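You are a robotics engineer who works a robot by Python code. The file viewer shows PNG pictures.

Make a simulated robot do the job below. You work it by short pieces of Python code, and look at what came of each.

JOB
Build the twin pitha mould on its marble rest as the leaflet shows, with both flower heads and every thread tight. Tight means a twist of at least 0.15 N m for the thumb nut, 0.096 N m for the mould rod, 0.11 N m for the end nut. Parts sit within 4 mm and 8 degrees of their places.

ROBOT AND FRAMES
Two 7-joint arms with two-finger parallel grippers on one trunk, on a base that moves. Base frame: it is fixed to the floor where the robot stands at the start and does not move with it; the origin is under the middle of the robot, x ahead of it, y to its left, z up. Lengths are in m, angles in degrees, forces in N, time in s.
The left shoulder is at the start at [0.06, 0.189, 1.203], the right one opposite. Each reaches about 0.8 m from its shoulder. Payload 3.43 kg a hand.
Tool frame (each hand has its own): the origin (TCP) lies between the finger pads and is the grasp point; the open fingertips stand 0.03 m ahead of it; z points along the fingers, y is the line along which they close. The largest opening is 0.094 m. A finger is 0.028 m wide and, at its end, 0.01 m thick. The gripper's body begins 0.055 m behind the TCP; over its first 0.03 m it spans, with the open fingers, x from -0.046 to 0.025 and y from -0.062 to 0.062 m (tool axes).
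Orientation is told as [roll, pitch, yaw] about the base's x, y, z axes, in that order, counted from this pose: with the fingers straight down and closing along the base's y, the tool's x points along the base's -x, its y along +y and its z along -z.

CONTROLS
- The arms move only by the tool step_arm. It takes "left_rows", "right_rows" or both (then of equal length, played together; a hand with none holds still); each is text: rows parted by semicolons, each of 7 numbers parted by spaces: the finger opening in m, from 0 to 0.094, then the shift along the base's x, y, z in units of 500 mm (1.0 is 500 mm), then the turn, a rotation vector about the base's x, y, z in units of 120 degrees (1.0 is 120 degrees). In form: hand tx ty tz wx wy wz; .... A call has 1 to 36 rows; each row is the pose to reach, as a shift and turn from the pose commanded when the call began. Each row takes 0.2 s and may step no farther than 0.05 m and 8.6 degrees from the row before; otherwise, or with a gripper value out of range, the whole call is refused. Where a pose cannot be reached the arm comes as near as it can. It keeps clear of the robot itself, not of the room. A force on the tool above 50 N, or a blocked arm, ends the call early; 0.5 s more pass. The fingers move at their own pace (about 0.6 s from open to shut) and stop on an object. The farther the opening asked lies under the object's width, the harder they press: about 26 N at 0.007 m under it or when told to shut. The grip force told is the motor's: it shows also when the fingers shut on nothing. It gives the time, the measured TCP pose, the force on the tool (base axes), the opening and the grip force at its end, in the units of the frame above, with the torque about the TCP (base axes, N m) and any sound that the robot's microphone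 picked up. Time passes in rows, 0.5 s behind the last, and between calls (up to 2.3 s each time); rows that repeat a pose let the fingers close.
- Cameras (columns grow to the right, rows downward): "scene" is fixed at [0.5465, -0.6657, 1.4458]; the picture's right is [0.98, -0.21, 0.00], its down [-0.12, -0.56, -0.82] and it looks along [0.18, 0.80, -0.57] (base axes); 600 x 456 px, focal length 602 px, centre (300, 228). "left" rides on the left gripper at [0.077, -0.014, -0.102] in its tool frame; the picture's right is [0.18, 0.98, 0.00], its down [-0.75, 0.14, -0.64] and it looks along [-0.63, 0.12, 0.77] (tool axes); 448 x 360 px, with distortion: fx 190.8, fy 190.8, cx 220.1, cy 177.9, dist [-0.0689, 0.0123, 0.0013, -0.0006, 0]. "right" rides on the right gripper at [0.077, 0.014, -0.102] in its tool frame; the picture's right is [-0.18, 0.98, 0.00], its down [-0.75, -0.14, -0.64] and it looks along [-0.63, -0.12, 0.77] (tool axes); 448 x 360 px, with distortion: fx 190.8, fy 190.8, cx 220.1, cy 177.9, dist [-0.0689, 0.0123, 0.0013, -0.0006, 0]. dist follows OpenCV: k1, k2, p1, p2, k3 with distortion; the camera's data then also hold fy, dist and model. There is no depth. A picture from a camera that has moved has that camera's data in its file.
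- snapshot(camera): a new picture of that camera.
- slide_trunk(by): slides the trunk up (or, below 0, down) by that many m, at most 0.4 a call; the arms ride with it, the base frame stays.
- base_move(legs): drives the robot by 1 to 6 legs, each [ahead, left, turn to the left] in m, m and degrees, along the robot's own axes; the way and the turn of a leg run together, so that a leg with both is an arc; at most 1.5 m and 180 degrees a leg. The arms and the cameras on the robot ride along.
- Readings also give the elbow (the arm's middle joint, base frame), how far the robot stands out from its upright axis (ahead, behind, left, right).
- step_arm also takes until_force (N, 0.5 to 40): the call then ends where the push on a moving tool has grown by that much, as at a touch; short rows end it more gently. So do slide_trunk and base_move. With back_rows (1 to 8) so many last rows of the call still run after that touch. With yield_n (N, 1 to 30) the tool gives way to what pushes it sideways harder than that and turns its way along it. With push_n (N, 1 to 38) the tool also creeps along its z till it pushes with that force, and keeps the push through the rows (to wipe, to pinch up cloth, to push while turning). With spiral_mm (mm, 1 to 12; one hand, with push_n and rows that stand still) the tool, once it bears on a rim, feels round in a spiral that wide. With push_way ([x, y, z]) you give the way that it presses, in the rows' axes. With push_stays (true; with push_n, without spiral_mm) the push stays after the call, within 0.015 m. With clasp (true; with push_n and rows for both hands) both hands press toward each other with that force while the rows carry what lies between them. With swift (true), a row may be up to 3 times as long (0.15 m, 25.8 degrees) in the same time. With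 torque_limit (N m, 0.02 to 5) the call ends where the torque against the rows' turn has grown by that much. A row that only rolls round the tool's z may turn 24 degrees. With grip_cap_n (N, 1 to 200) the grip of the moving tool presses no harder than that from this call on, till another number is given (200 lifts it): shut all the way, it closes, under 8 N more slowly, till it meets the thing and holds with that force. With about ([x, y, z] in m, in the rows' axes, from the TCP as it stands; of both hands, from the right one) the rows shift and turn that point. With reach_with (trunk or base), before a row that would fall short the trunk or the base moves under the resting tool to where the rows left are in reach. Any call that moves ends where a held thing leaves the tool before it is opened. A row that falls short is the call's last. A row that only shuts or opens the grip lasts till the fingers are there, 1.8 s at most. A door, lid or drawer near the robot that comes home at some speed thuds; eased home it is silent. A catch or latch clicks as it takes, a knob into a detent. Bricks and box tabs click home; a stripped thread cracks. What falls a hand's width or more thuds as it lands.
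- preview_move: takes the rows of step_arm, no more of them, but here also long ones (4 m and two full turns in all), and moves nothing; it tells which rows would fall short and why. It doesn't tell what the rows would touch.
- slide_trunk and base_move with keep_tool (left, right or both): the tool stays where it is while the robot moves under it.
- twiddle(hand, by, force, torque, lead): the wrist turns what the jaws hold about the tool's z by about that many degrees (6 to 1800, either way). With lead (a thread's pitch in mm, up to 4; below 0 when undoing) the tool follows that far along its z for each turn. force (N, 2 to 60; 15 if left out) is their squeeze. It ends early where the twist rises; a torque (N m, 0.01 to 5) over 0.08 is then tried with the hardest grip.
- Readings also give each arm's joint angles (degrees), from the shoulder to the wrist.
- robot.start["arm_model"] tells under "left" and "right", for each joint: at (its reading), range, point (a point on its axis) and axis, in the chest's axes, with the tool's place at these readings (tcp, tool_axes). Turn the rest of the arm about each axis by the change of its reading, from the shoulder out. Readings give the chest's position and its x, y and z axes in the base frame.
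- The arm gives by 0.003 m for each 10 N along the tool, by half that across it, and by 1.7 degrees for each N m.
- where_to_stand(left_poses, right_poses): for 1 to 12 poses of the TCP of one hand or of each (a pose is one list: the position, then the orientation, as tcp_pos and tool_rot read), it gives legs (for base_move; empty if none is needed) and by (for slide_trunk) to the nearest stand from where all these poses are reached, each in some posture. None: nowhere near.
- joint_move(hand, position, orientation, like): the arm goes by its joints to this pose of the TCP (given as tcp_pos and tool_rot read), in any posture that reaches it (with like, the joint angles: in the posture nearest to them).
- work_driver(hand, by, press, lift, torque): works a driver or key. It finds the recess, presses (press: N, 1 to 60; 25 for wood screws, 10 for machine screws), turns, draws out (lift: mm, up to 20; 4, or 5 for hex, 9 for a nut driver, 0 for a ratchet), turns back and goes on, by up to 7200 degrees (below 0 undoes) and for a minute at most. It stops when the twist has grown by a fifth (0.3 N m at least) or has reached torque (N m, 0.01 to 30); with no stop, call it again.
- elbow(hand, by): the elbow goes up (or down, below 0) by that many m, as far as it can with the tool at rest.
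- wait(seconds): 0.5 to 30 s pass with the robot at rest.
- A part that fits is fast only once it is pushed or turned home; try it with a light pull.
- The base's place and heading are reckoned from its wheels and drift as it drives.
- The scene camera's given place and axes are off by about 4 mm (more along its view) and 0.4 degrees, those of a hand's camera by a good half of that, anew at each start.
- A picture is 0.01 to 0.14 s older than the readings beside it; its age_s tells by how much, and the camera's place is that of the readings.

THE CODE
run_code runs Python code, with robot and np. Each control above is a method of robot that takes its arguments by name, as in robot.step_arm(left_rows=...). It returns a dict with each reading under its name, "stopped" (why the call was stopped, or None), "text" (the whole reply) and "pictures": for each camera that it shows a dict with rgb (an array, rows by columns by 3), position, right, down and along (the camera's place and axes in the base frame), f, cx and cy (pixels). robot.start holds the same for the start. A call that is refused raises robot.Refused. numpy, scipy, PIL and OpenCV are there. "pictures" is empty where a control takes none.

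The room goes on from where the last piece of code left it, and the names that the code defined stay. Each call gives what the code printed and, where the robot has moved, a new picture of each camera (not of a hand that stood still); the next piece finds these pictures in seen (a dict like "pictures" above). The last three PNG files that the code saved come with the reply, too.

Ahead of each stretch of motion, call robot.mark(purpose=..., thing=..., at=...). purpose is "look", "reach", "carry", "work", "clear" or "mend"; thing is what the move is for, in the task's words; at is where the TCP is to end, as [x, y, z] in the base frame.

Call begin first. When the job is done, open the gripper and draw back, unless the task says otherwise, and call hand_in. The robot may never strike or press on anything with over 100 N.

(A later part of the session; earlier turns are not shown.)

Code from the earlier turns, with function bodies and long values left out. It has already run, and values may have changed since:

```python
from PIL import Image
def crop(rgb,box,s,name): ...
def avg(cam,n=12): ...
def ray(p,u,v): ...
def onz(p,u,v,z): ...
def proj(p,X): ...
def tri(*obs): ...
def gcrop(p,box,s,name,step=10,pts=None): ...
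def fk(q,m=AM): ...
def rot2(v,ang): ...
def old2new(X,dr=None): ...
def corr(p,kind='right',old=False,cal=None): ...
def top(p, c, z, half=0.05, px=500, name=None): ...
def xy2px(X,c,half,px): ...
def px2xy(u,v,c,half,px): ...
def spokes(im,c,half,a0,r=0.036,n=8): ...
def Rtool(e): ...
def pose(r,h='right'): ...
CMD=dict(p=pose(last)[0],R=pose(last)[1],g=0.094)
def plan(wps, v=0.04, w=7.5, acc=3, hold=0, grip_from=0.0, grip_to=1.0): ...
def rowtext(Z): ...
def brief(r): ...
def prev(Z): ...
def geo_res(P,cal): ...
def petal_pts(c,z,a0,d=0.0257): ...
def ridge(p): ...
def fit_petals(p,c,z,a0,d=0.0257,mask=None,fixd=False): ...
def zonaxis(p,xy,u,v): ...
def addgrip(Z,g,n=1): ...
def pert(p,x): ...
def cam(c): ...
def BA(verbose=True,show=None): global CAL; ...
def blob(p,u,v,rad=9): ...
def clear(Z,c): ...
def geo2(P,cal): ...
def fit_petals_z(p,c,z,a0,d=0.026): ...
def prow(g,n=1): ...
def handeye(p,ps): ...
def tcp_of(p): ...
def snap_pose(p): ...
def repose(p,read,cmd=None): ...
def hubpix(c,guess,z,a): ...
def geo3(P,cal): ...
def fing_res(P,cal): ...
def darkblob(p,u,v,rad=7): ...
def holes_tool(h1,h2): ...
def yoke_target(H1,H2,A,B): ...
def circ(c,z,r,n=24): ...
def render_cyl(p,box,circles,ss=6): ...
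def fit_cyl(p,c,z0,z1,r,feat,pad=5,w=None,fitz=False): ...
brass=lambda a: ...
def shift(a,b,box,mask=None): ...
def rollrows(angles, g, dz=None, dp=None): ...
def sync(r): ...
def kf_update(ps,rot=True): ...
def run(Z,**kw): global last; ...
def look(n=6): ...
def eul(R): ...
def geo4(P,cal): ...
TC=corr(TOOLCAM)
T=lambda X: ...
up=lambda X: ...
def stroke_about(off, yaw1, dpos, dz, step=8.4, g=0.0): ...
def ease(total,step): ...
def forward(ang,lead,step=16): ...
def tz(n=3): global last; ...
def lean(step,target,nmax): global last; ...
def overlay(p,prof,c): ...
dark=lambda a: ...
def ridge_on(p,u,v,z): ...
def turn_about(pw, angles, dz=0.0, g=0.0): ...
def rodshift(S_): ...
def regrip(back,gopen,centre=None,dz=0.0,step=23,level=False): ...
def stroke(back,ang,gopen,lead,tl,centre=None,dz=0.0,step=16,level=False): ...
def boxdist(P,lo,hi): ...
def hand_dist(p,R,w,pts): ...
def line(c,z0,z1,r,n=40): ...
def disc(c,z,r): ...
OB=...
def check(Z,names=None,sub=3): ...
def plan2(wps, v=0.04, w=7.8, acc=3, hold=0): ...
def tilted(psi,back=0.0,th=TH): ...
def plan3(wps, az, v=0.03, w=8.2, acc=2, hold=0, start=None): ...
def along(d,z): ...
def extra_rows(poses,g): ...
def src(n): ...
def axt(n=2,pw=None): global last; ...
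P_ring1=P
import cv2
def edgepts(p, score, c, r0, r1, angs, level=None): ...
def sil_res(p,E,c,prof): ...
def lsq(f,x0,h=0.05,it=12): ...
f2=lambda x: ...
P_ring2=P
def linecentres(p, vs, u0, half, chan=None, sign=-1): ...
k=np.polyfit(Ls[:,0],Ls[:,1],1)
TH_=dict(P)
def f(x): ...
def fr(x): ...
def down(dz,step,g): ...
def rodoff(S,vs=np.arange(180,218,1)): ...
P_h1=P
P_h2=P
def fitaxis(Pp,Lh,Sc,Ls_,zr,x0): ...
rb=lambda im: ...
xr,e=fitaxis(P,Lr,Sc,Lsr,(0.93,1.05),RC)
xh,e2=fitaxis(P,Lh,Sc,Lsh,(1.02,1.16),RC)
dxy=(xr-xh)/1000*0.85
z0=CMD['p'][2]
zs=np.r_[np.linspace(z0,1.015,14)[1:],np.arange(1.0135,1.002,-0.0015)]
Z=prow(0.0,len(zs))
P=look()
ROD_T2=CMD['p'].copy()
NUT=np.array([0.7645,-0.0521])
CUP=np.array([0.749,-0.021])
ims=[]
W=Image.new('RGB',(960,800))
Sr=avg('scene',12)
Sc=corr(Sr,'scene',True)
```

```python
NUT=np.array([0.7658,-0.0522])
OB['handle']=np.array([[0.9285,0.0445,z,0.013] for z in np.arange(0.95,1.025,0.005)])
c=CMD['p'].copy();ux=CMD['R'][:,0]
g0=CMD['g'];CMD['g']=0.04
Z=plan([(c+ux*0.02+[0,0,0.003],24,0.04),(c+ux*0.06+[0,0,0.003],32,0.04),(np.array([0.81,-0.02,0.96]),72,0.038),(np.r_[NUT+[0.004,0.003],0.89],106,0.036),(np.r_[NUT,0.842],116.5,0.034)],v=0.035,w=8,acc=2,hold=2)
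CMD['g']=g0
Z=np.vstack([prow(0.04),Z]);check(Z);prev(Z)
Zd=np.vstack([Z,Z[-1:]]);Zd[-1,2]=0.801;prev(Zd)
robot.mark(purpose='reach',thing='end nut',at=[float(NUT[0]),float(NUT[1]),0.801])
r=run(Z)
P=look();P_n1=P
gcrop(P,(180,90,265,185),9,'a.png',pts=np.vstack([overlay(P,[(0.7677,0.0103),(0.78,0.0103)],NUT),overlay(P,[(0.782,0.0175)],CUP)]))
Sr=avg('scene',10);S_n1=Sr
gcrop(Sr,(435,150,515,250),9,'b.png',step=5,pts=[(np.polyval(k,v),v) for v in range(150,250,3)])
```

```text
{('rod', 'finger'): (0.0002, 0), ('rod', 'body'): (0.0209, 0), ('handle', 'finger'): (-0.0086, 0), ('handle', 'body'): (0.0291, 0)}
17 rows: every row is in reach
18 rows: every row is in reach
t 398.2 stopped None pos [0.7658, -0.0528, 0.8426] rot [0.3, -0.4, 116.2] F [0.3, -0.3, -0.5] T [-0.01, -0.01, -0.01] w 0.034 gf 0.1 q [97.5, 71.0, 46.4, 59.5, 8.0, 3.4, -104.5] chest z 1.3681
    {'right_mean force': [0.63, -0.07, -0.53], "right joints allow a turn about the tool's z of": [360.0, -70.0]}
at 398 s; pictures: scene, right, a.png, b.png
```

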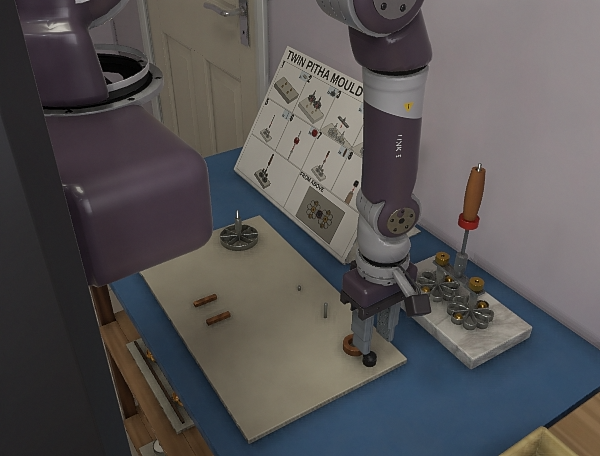

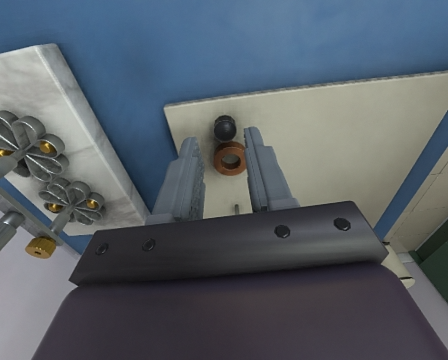

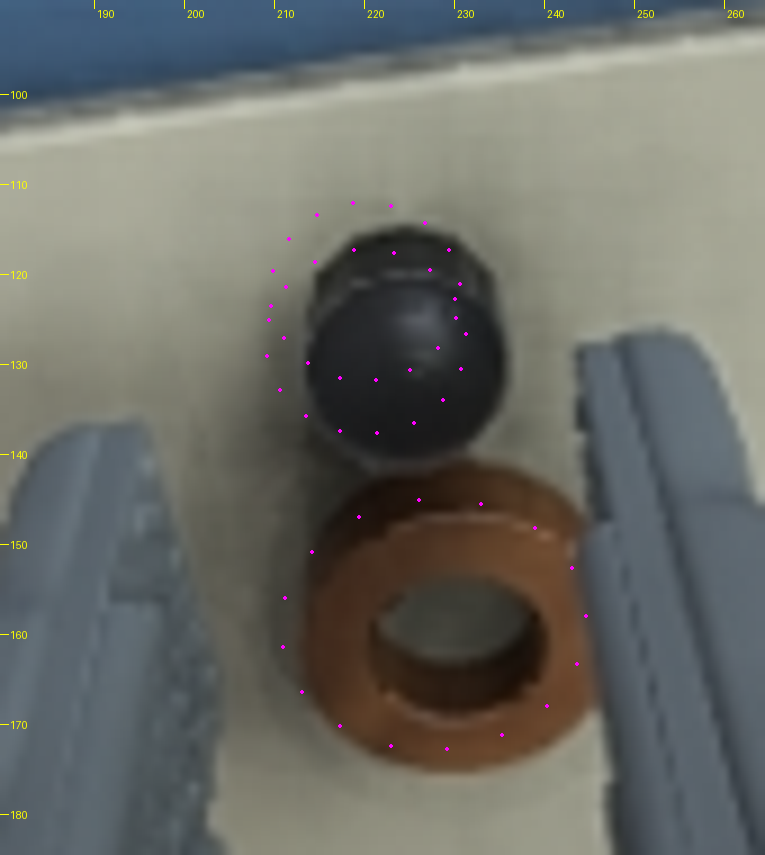

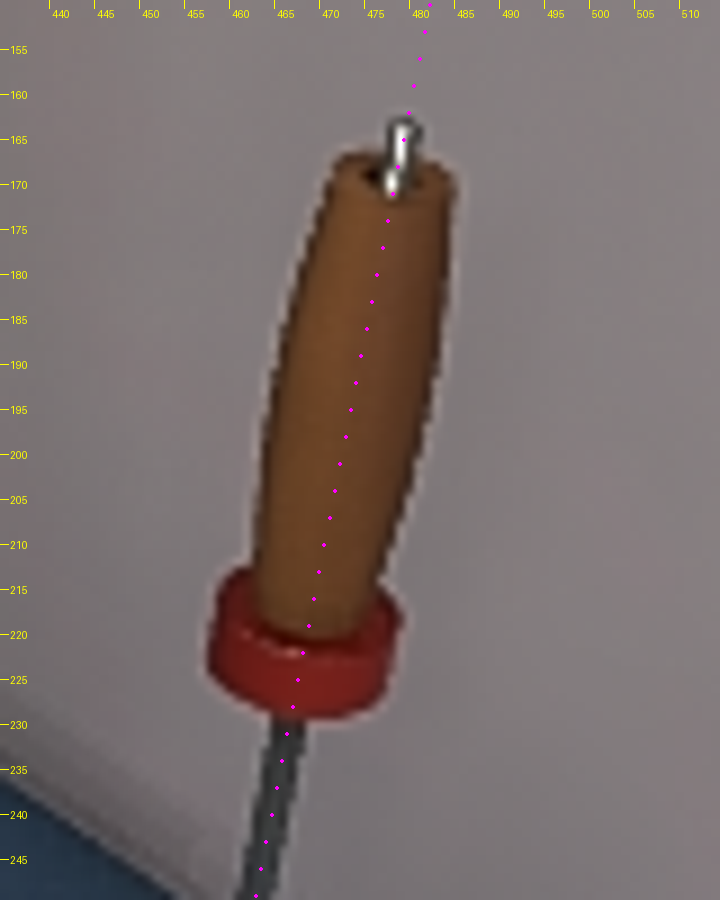

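```python
def sil_t(cam_,E,c,prof):
    uv=proj(cam_,np.vstack([circ(c,z,r,72) for z,r in prof]))-.5
    h=cv2.convexHull(uv.astype(np.float32)*100)
    return np.array([cv2.pointPolygonTest(h,(float(u*100),float(v*100)),True)/100 for u,v in E])
def nutprof(zb,r,h,d): # tool z grows downward
    return [(zb,r*0.97),(zb-h,r)]+[(zb-h-d*np.sin(a),r*np.cos(a)) for a in np.radians([20,40,60,80])]
g=P['rgb'].astype(float).mean(2)
En=edgepts(P,g,(224.5,128),7,16,np.radians(np.r_[140:400:8]))
zb=CMD['p'][2]-0.7677
for cam_,nm in ((TC,'TC'),(TH_,'HE')):
    f=lambda x:sil_t(cam_,En,x[:2]/1000,nutprof(zb,x[2]/1000,x[3]/1000,0.005))
    print(nm,lsq(f,[0,3,10.3,12]))
print(CMD['p'],eul(CMD['R']))
```

```text
TC (array([-1.5485,  2.3084, 10.3857, 12.2244]), 0.13980847255584786)
HE (array([-3.5323,  3.4625, 10.7434, 12.6416]), 0.1392590134414371)
[ 0.7663 -0.0529  0.8421] [  0.0998  -0.1628 116.3929]
at 398 s; pictures: none, as the robot has not moved
```

```python
xy=CMD['p'][:2]+(CMD['R']@np.array([-0.0014,0.0023,0]))[:2]
Z=plan([(np.r_[xy,0.822],116.5,0.032),(np.r_[xy,0.8012],116.5,0.030)],v=0.016,acc=2,hold=1)
r=run(Z)
P=look();P_n2=P
g=P['rgb'].astype(float).mean(2)
En=edgepts(P,g,(221.5,152),9,20,np.radians(np.r_[190:350:8]))
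zb=CMD['p'][2]-0.7677
f=lambda x:sil_t(TC,En,x[:2]/1000,nutprof(zb,x[2]/1000,0.0122,0.005))
x,e=lsq(f,[0,0,10.3]);print(x,e,CMD['p'])
gcrop(P,(180,110,265,205),9,'a.png',pts=np.vstack([En,proj(TC,np.vstack([circ((0,0),z,r_,16) for z,r_ in nutprof(zb,0.0104,0.0122,0.005)[:2]]))-.5]))
Sr=avg('scene',8)
gcrop(Sr,(325,300,410,385),9,'b.png',step=5)
```

```text
t 399.6 stopped None pos [0.7631, -0.0525, 0.8007] rot [0.3, -0.3, 116.6] F [-0.2, -0.8, 0.6] T [0.0, -0.03, -0.01] w 0.0302 gf 0.0 q [97.1, 83.3, 37.6, 56.9, 4.6, 2.4, -101.1] chest z 1.3686
    {"right joints allow a turn about the tool's z of": [360.0, -240.0]}
[ 0.791  -0.6117  8.9756] 1.9726894333775213 [ 0.7631 -0.053   0.8005]
at 400 s; pictures: scene, right, a.png, b.png
```

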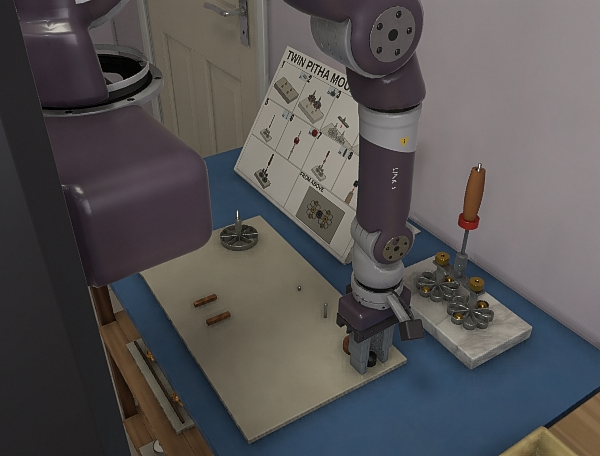

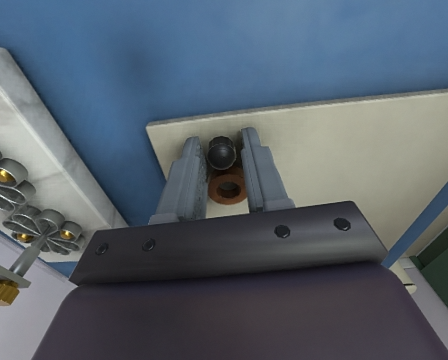

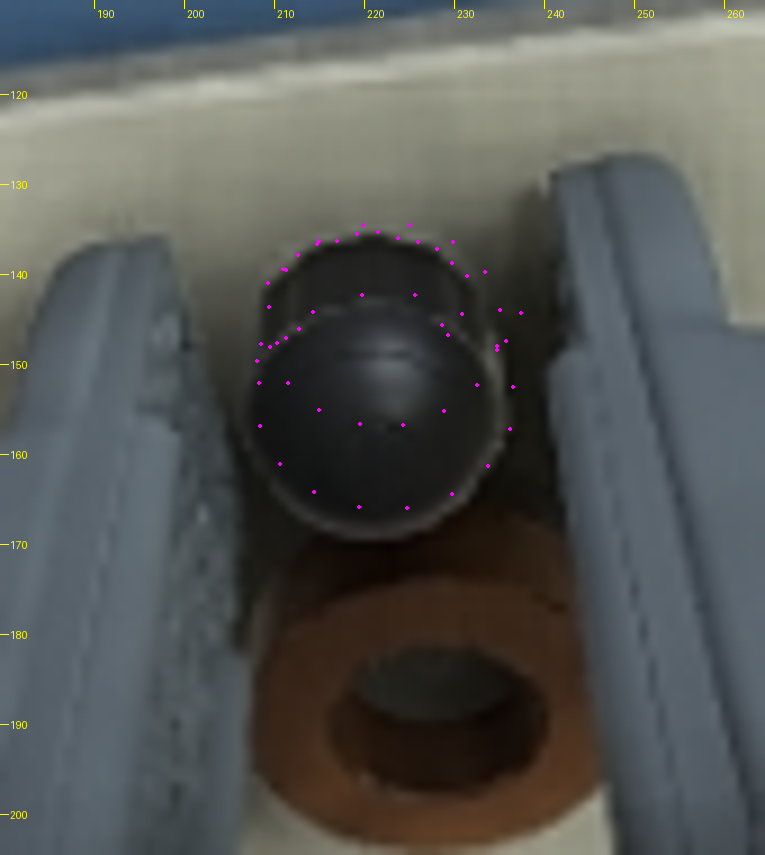

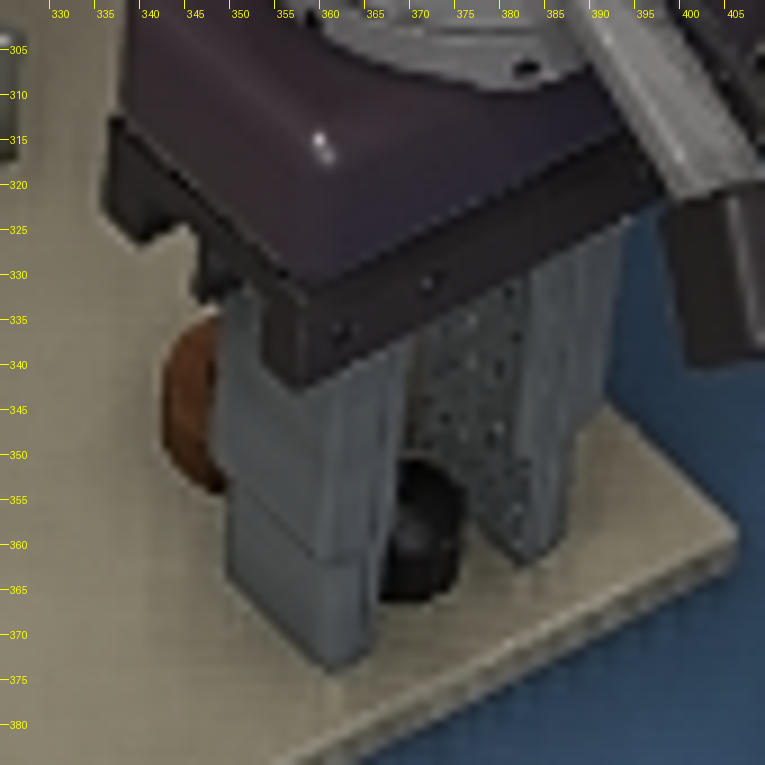

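```python
Z=prow(0.03,2);Z[:,:3]+=CMD['R']@np.array([-0.0008,-0.0005,0]);Z[1,6]=0.0
r=run(Z)
P=look();P_n3=P
zb=CMD['p'][2]-0.7677;NB=zb;print(NB)
gcrop(P,(180,110,265,205),9,'a.png',pts=proj(TC,np.vstack([circ((0,0),z,r_,16) for z,r_ in nutprof(zb,0.0104,0.0122,0.005)[:2]]))-.5)
```

```text
t 400.2 stopped None pos [0.7648, -0.0527, 0.8] rot [0.0, 0.1, 116.6] F [0.5, -0.7, 0.2] T [0.0, 0.01, 0.03] w 0.0198 gf 25.6 q [97.0, 83.7, 36.6, 57.8, 2.8, 1.9, -99.2] chest z 1.3685
    {"right joints allow a turn about the tool's z of": [360.0, -240.0]}
0.03245723063681272
at 400 s; pictures: scene, right, a.png
```

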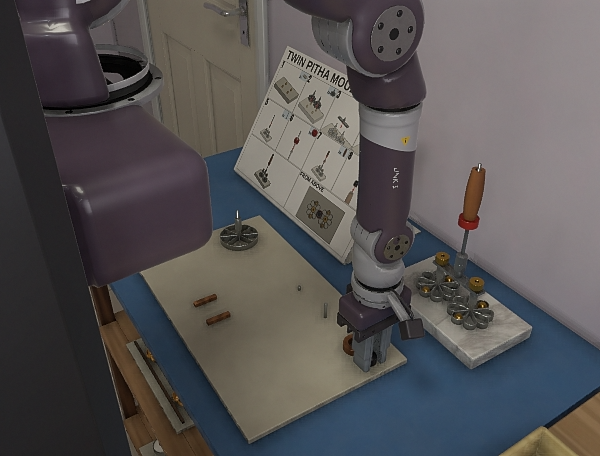

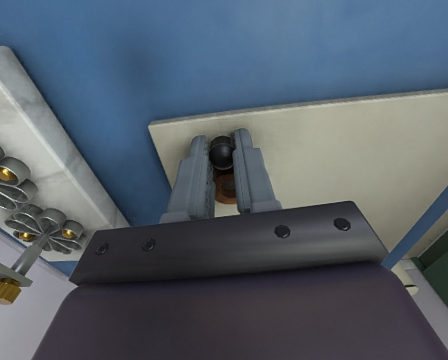

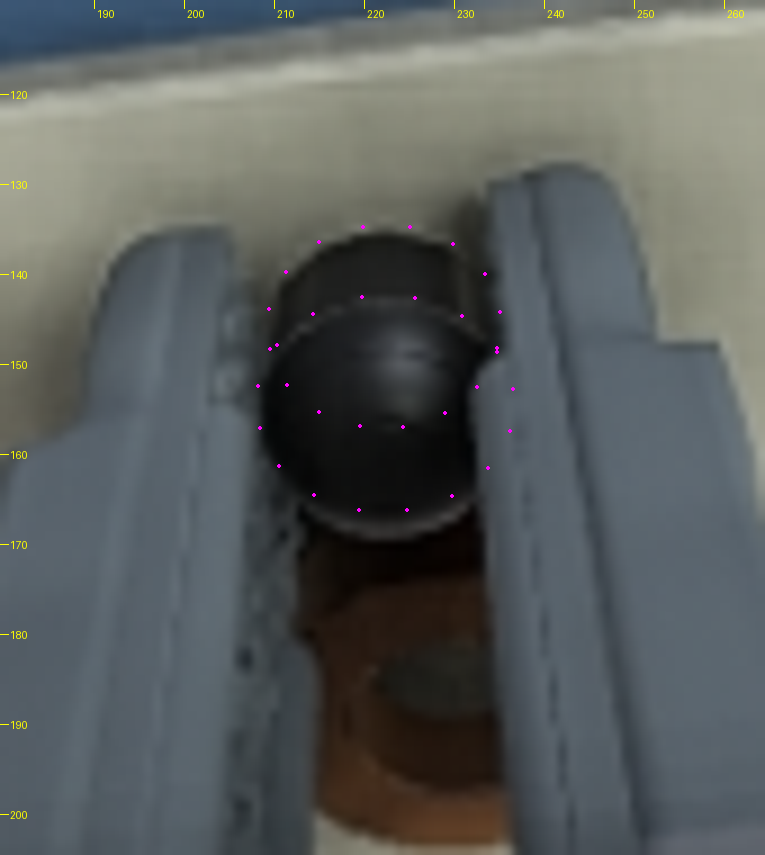

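```python
c=CMD['p'].copy();xy=np.array([0.9270,0.0430])
Z=plan([(c+[0,0,0.045],116.5,0.0),(np.array([0.80,-0.03,0.99]),119,0.0),(np.array([0.868,0.01,1.098]),122,0.0),(np.r_[xy,1.098],124,0.0)],v=0.04,acc=3,hold=2)
print(len(Z));prev(Z);check(Z)
robot.mark(purpose='carry',thing='end nut',at=[float(xy[0]),float(xy[1]),1.066])
r=run(Z)
P=look();P_n4=P
gcrop(P,(180,80,265,185),8,'a.png',pts=proj(TC,np.vstack([circ((0,0),z,r_,16) for z,r_ in nutprof(NB,0.0104,0.0122,0.005)[:1]]+[circ((0,0),CMD['p'][2]-z,r_,16) for z,r_ in ((1.04,0.0025),(1.03,0.0095),(0.95,0.015))]))-.5)
Sr=avg('scene',10);S_n4=Sr
gcrop(Sr,(455,105,515,195),10,'b.png',step=5,pts=[(np.polyval(k,v),v) for v in range(110,190,3)])
```

```text
15
15 rows: every row is in reach
{('rod', 'finger'): (0.0268, 12), ('handle', 'finger'): (0.035, 12)}
t 403.3 stopped None pos [0.9257, 0.042, 1.0988] rot [-0.1, -0.1, 123.8] F [0.0, -0.1, -0.5] T [0.01, 0.01, -0.05] w 0.0198 gf 25.8 q [93.3, 55.5, 16.3, 64.1, 0.2, 44.0, -100.1] chest z 1.3688
    {'right_mean force': [0.59, -0.08, -0.25], "right joints allow a turn about the tool's z of": [270.0, -70.0]}
at 403 s; pictures: scene, right, a.png, b.png
```

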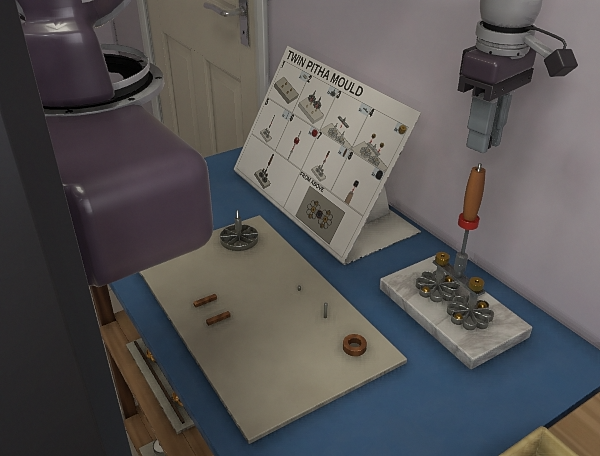

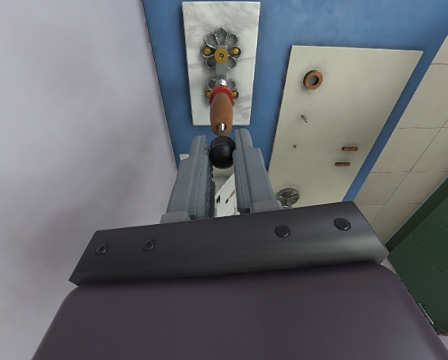

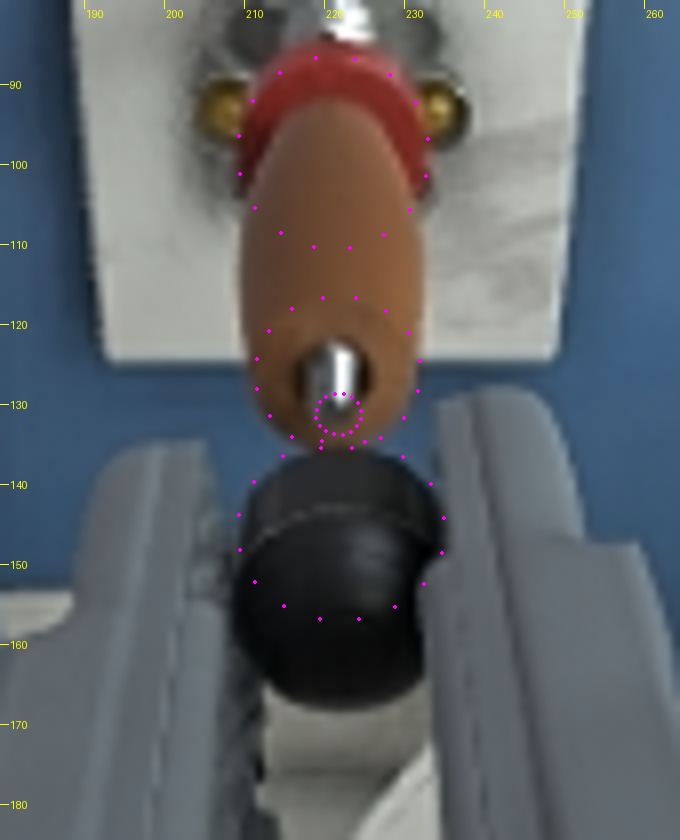

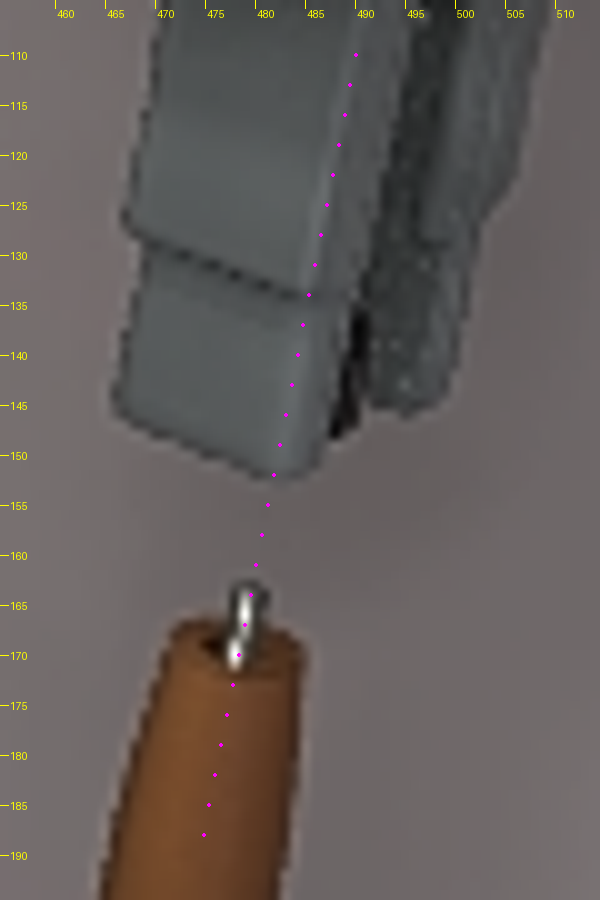

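```python
xy=CMD['p'][:2]+(CMD['R']@np.array([0.0006,-0.0004,0]))[:2];z0=CMD['p'][2]
zs=np.r_[np.linspace(z0,1.076,6)[1:],np.arange(1.0748,1.0605,-0.0012)]
Z=prow(0.0,len(zs));Z[:,2]=zs;Z[:,:2]=xy
r=run(Z,until_force=3)
P=look();P_n5=P
print(CMD['p'],'nut bottom',CMD['p'][2]-NB)
gcrop(P,(180,80,265,185),8,'a.png',pts=proj(TC,np.vstack([circ((0,0),z,r_,16) for z,r_ in nutprof(NB,0.0104,0.0122,0.005)[:1]]+[circ((0,0),CMD['p'][2]-z,r_,16) for z,r_ in ((1.03,0.0095),(0.95,0.015))]))-.5)
Sr=avg('scene',10);S_n5=Sr
print(shift(S_n4,Sr,(455,180,490,232)))
gcrop(Sr,(450,125,510,215),10,'b.png',step=5,pts=[(np.polyval(k,v),v) for v in range(130,215,3)])
```

```text
t 407.1 stopped stopped in row 16 (right hand): the force on the tool changed by as much as was asked; the commanded pose now lies on the row's line, as far along as the tool got pos [0.9282, 0.0431, 1.0639] rot [0.0, -0.1, 123.8] F [0.1, -1.3, -0.8] T [-0.02, 0.06, 0.02] w 0.0198 gf 26.2 q [93.3, 60.6, 16.4, 60.8, 0.2, 42.1, -100.1] chest z 1.368
    {"right joints allow a turn about the tool's z of": [270.0, -70.0], 'stopped in row 16 (right hand)': "the force on the tool changed by as much as was asked; the commanded pose now lies on the row's line, as far along as the tool got"}
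[0.9278 0.0428 1.0638] nut bottom 1.0313120664267152
[ 0.3375 -0.2548]
at 407 s; pictures: scene, right, a.png, b.png
```

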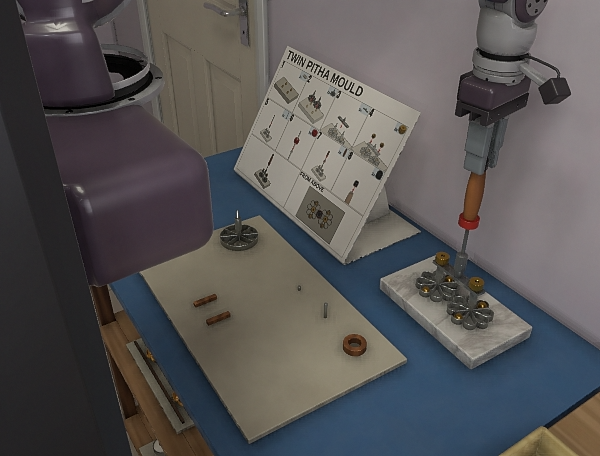

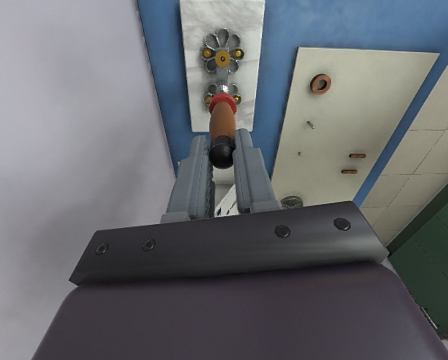

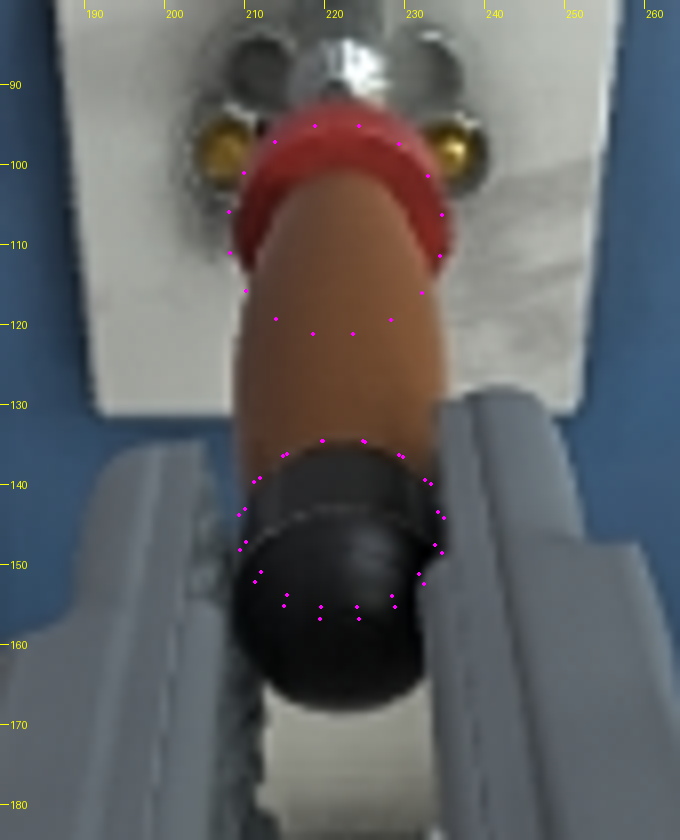

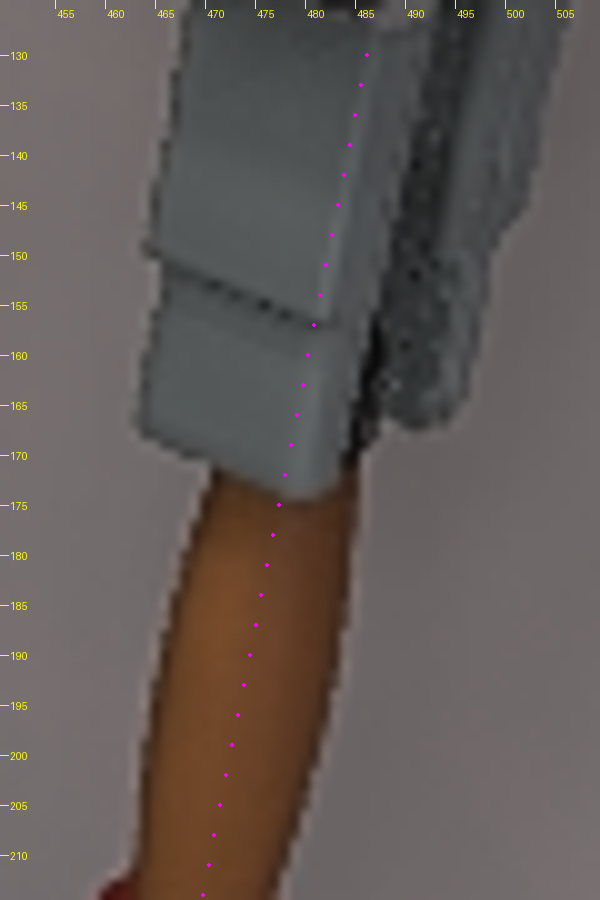

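```python
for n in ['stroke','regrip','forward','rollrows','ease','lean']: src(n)
print(eul(CMD['R']))
```

```text
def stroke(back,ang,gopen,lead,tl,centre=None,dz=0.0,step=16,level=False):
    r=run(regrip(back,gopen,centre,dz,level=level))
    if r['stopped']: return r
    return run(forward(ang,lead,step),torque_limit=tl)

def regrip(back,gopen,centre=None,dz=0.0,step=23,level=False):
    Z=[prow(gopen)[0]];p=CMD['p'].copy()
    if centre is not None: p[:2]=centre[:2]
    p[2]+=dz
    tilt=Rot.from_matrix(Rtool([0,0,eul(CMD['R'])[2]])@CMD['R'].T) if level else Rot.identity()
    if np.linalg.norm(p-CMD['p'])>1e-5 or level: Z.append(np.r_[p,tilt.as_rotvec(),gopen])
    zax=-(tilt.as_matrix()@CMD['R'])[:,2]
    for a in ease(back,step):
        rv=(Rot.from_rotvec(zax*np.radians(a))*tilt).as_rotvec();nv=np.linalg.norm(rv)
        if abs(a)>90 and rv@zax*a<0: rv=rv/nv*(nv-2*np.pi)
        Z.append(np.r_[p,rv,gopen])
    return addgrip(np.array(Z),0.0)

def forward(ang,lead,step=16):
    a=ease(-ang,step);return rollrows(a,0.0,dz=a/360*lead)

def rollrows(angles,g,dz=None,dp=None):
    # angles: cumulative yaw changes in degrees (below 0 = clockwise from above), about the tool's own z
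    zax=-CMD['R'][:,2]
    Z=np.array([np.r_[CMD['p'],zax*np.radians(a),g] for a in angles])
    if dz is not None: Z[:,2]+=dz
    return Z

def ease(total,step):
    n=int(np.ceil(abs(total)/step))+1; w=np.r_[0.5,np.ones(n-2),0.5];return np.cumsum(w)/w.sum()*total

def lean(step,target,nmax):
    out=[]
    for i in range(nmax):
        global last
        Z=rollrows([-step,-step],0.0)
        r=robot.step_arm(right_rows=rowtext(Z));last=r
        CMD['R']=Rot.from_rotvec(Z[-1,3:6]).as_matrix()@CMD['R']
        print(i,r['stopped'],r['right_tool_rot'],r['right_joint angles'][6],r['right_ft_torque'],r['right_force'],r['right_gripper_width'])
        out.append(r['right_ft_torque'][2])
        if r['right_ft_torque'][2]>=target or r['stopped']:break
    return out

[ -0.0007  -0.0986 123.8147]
at 407 s; pictures: none, as the robot has not moved
```

```python
robot.mark(purpose='work',thing='end nut',at=[float(CMD['p'][0]),float(CMD['p'][1]),float(CMD['p'][2]-0.003)])
Z=forward(232,0.0008);prev(Z)
r=run(Z,torque_limit=0.13)
NTOT=232
P=look();P_n6=P
Sr=avg('scene',10)
print(shift(S_n4,Sr,(455,180,490,232)),shift(S_n4,Sr,(452,246,470,280)),CMD['p'])
gcrop(P,(180,80,265,185),8,'a.png',pts=proj(TC,np.vstack([circ((0,0),z,r_,16) for z,r_ in nutprof(NB,0.0104,0.0122,0.005)[:1]]+[circ((0,0),CMD['p'][2]-z,r_,16) for z,r_ in ((0.95,0.015),)]))-.5)
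gcrop(Sr,(450,125,510,215),10,'b.png',step=5,pts=[(np.polyval(k,v),v) for v in range(130,215,3)])
```

```text
16 rows: every row is in reach
t 410.9 stopped None pos [0.9279, 0.0427, 1.0634] rot [-0.1, 0.0, -108.2] F [-0.7, 0.1, -0.6] T [-0.02, -0.06, 0.04] w 0.0198 gf 26.0 q [93.3, 60.2, 17.3, 60.1, 0.1, 42.3, 131.9] chest z 1.368
    {"right joints allow a turn about the tool's z of": [40.0, -300.0]}
[ 0.1206 -0.2954] [ 0.0546 -0.1577] [0.928  0.0425 1.0631]
at 411 s; pictures: scene, right, a.png, b.png
```

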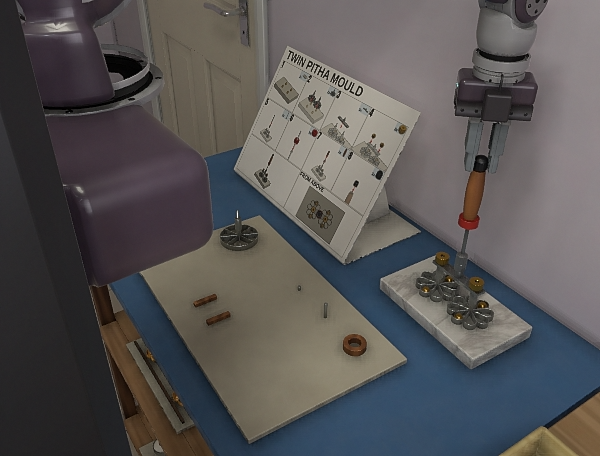

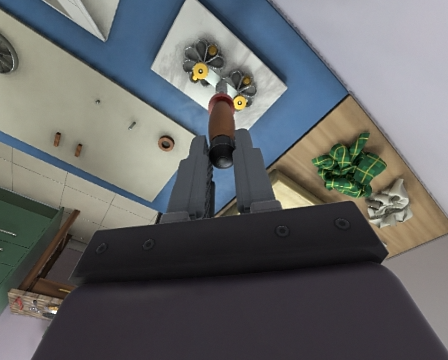

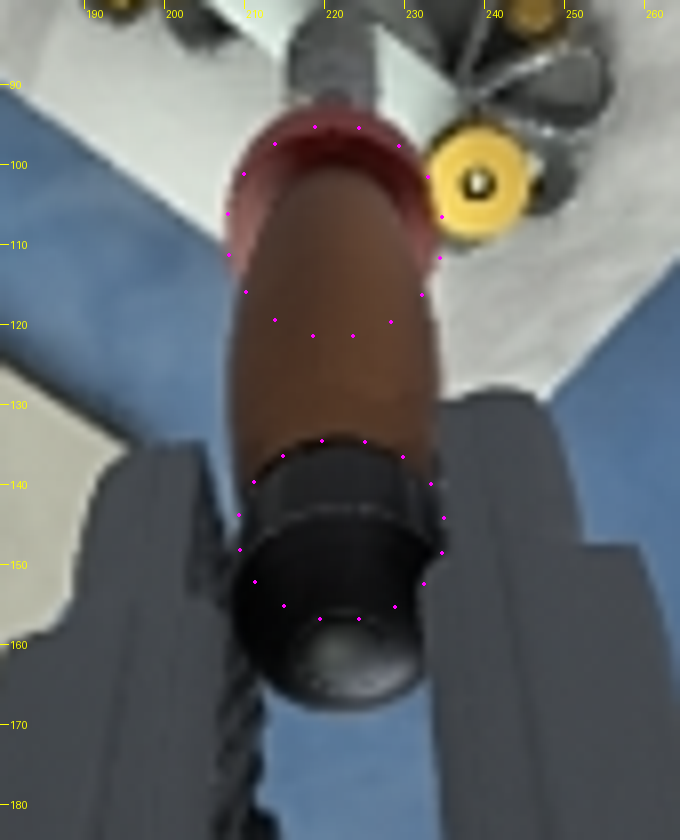

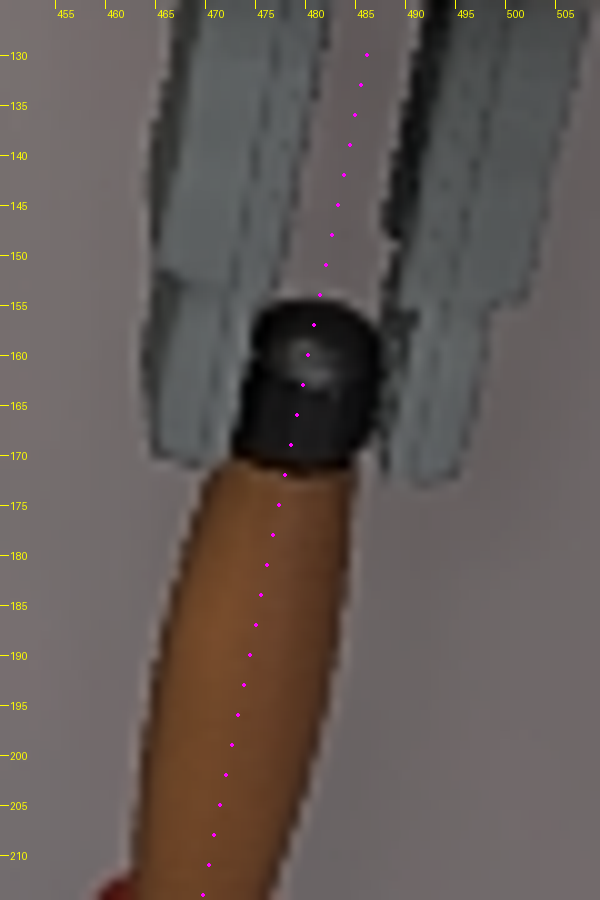

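```python
for i in range(2):
    r=stroke(258,258,0.029,0.0008,0.13)
    if r['stopped']: print('STOP');break
    NTOT+=258
    Sr=avg('scene',8)
    print(NTOT,'handle',shift(S_n4,Sr,(455,180,490,232)),'socket',shift(S_n4,Sr,(452,246,470,280)),CMD['p'])
P=look()
gcrop(P,(180,80,265,185),8,'a.png',pts=proj(TC,np.vstack([circ((0,0),z,r_,16) for z,r_ in nutprof(NB,0.0104,0.0122,0.005)[:1]]+[circ((0,0),CMD['p'][2]-z,r_,16) for z,r_ in ((0.95,0.015),)]))-.5)
Sr=avg('scene',10)
gcrop(Sr,(450,125,510,215),10,'b.png',step=5,pts=[(np.polyval(k,v),v) for v in range(130,215,3)])
```

```text
t 415.4 stopped None pos [0.9289, 0.0429, 1.0624] rot [0.0, -0.2, 150.1] F [-0.5, -0.8, -0.9] T [-0.01, 0.02, -0.03] w 0.0202 gf 25.8 q [93.4, 60.0, 18.2, 59.2, 0.3, 42.6, -126.4] chest z 1.3679
    {"right joints allow a turn about the tool's z of": [290.0, -40.0]}
t 419.4 stopped None pos [0.9272, 0.0434, 1.0631] rot [-0.3, -0.3, -108.1] F [0.5, -0.3, 0.0] T [-0.05, -0.07, -0.01] w 0.0202 gf 26.0 q [93.3, 59.9, 18.7, 58.6, 0.1, 43.0, 132.0] chest z 1.368
    {"right joints allow a turn about the tool's z of": [40.0, -300.0]}
490 handle [ 0.36   -0.1005] socket [-0.0031 -0.0778] [0.928  0.0428 1.0625]
t 423.4 stopped None pos [0.9272, 0.0427, 1.0639] rot [-0.2, -0.3, 150.2] F [-1.0, 0.0, 0.8] T [0.02, -0.03, 0.02] w 0.0201 gf 26.5 q [93.5, 59.3, 19.5, 58.6, 0.5, 42.7, -126.8] chest z 1.3679
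    {"right joints allow a turn about the tool's z of": [290.0, -40.0]}
t 427.5 stopped None pos [0.9269, 0.0429, 1.0631] rot [-0.3, -0.1, -108.1] F [-0.1, -0.3, 0.9] T [0.01, 0.02, 0.0] w 0.0201 gf 25.8 q [93.4, 59.5, 19.6, 57.9, 0.3, 43.1, 131.7] chest z 1.368
    {"right joints allow a turn about the tool's z of": [40.0, -300.0]}
748 handle [ 0.435  -0.3524] socket [ 0.1438 -0.1399] [0.9277 0.0428 1.0625]
at 427 s; pictures: scene, a.png, b.png
```

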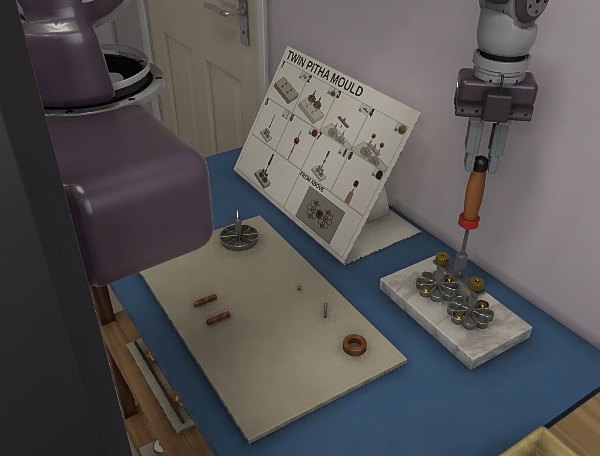

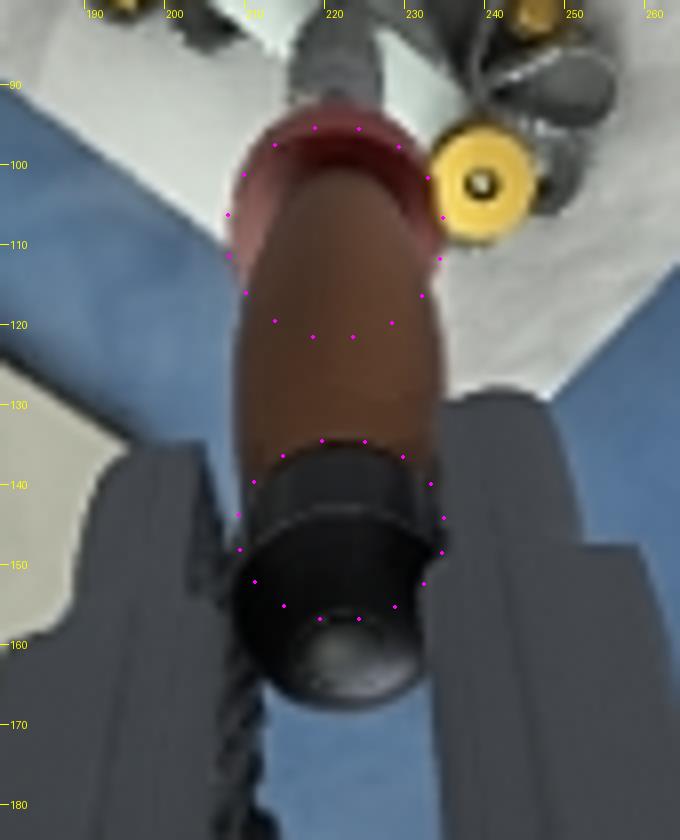

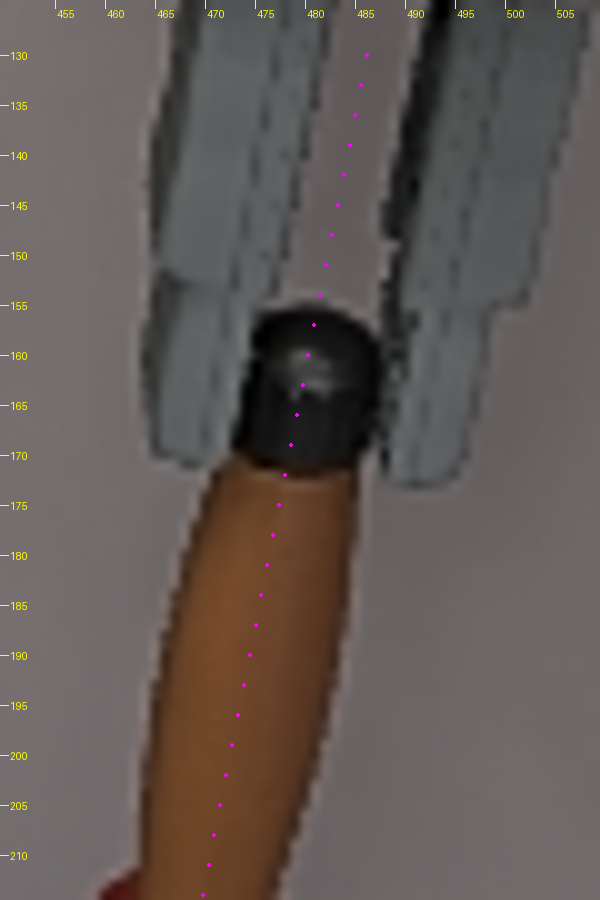

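```python
S_prev=Sr
for i in range(3):
    r=stroke(258,258,0.029,0.0008,0.13)
    if r['stopped']: print('STOP');break
    NTOT+=258
    Sr=avg('scene',8)
    print(NTOT,'handle',shift(S_n4,Sr,(455,180,490,232)),'nut top',shift(S_prev,Sr,(477,151,486,160)),CMD['p'])
print(tz(2))
P=look()
gcrop(P,(180,80,265,185),8,'a.png',pts=proj(TC,np.vstack([circ((0,0),z,r_,16) for z,r_ in nutprof(NB,0.0104,0.0122,0.005)[:1]]+[circ((0,0),CMD['p'][2]-z,r_,16) for z,r_ in ((0.95,0.015),)]))-.5)
Sr=avg('scene',10)
gcrop(Sr,(450,125,510,215),10,'b.png',step=5,pts=[(np.polyval(k,v),v) for v in range(130,215,3)])
```

```text
t 432.1 stopped None pos [0.928, 0.0427, 1.0647] rot [-0.2, -0.3, 150.2] F [-0.9, -1.1, 1.8] T [0.03, 0.02, 0.0] w 0.0202 gf 25.5 q [93.4, 59.2, 20.1, 57.8, 0.5, 43.0, -126.8] chest z 1.3681
    {"right joints allow a turn about the tool's z of": [290.0, -40.0]}
t 436.0 stopped None pos [0.927, 0.0434, 1.0629] rot [0.0, 0.0, -108.2] F [0.5, -0.5, 2.4] T [0.01, -0.09, 0.0] w 0.0202 gf 26.1 q [93.2, 59.2, 20.3, 57.6, 0.0, 43.0, 132.2] chest z 1.3666
    {"right joints allow a turn about the tool's z of": [40.0, -300.0]}
1006 handle [ 0.2811 -0.3296] nut top [-0.1652  0.4772] [0.9278 0.0428 1.0626]
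t 439.7 stopped None pos [0.9285, 0.044, 1.0626] rot [0.0, 0.0, 149.8] F [-0.1, -0.8, 0.7] T [0.07, -0.04, 0.0] w 0.0201 gf 26.4 q [93.3, 59.3, 20.6, 57.2, 0.0, 43.0, -126.0] chest z 1.3666
    {"right joints allow a turn about the tool's z of": [290.0, -40.0]}
t 443.7 stopped None pos [0.9289, 0.0444, 1.0621] rot [-0.2, 0.0, -108.0] F [0.1, -0.7, 0.0] T [0.03, -0.01, 0.03] w 0.0201 gf 25.6 q [93.3, 60.9, 16.9, 59.9, 0.2, 42.4, 131.7] chest z 1.3662
    {"right joints allow a turn about the tool's z of": [40.0, -300.0]}
1264 handle [ 0.5527 -0.4995] nut top [0.1787 0.5782] [0.9281 0.0432 1.0621]
t 447.6 stopped None pos [0.9284, 0.0413, 1.0598] rot [-0.2, -0.1, 150.1] F [0.3, -1.1, -0.4] T [-0.05, -0.01, 0.06] w 0.0198 gf 25.9 q [93.4, 60.3, 18.1, 59.3, 0.4, 42.2, -126.7] chest z 1.3662
    {"right joints allow a turn about the tool's z of": [290.0, -40.0]}
t 450.9 stopped stopped in row 14 (right hand): the torque grew by the amount asked; the commanded pose is now the measured one pos [0.9286, 0.0416, 1.0594] rot [-0.1, 0.1, -36.3] F [0.4, -1.1, -0.2] T [0.0, -0.03, -0.14] w 0.0198 gf 25.5 q [93.3, 60.3, 18.5, 58.7, 0.0, 42.6, 60.1] chest z 1.3663
    {"right joints allow a turn about the tool's z of": [110.0, -230.0], 'stopped in row 14 (right hand)': 'the torque grew by the amount asked; the commanded pose is now the measured one'}
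STOP
(-0.08499999999999999, [-0.08, -0.09])
at 452 s; pictures: scene, right, a.png, b.png
```

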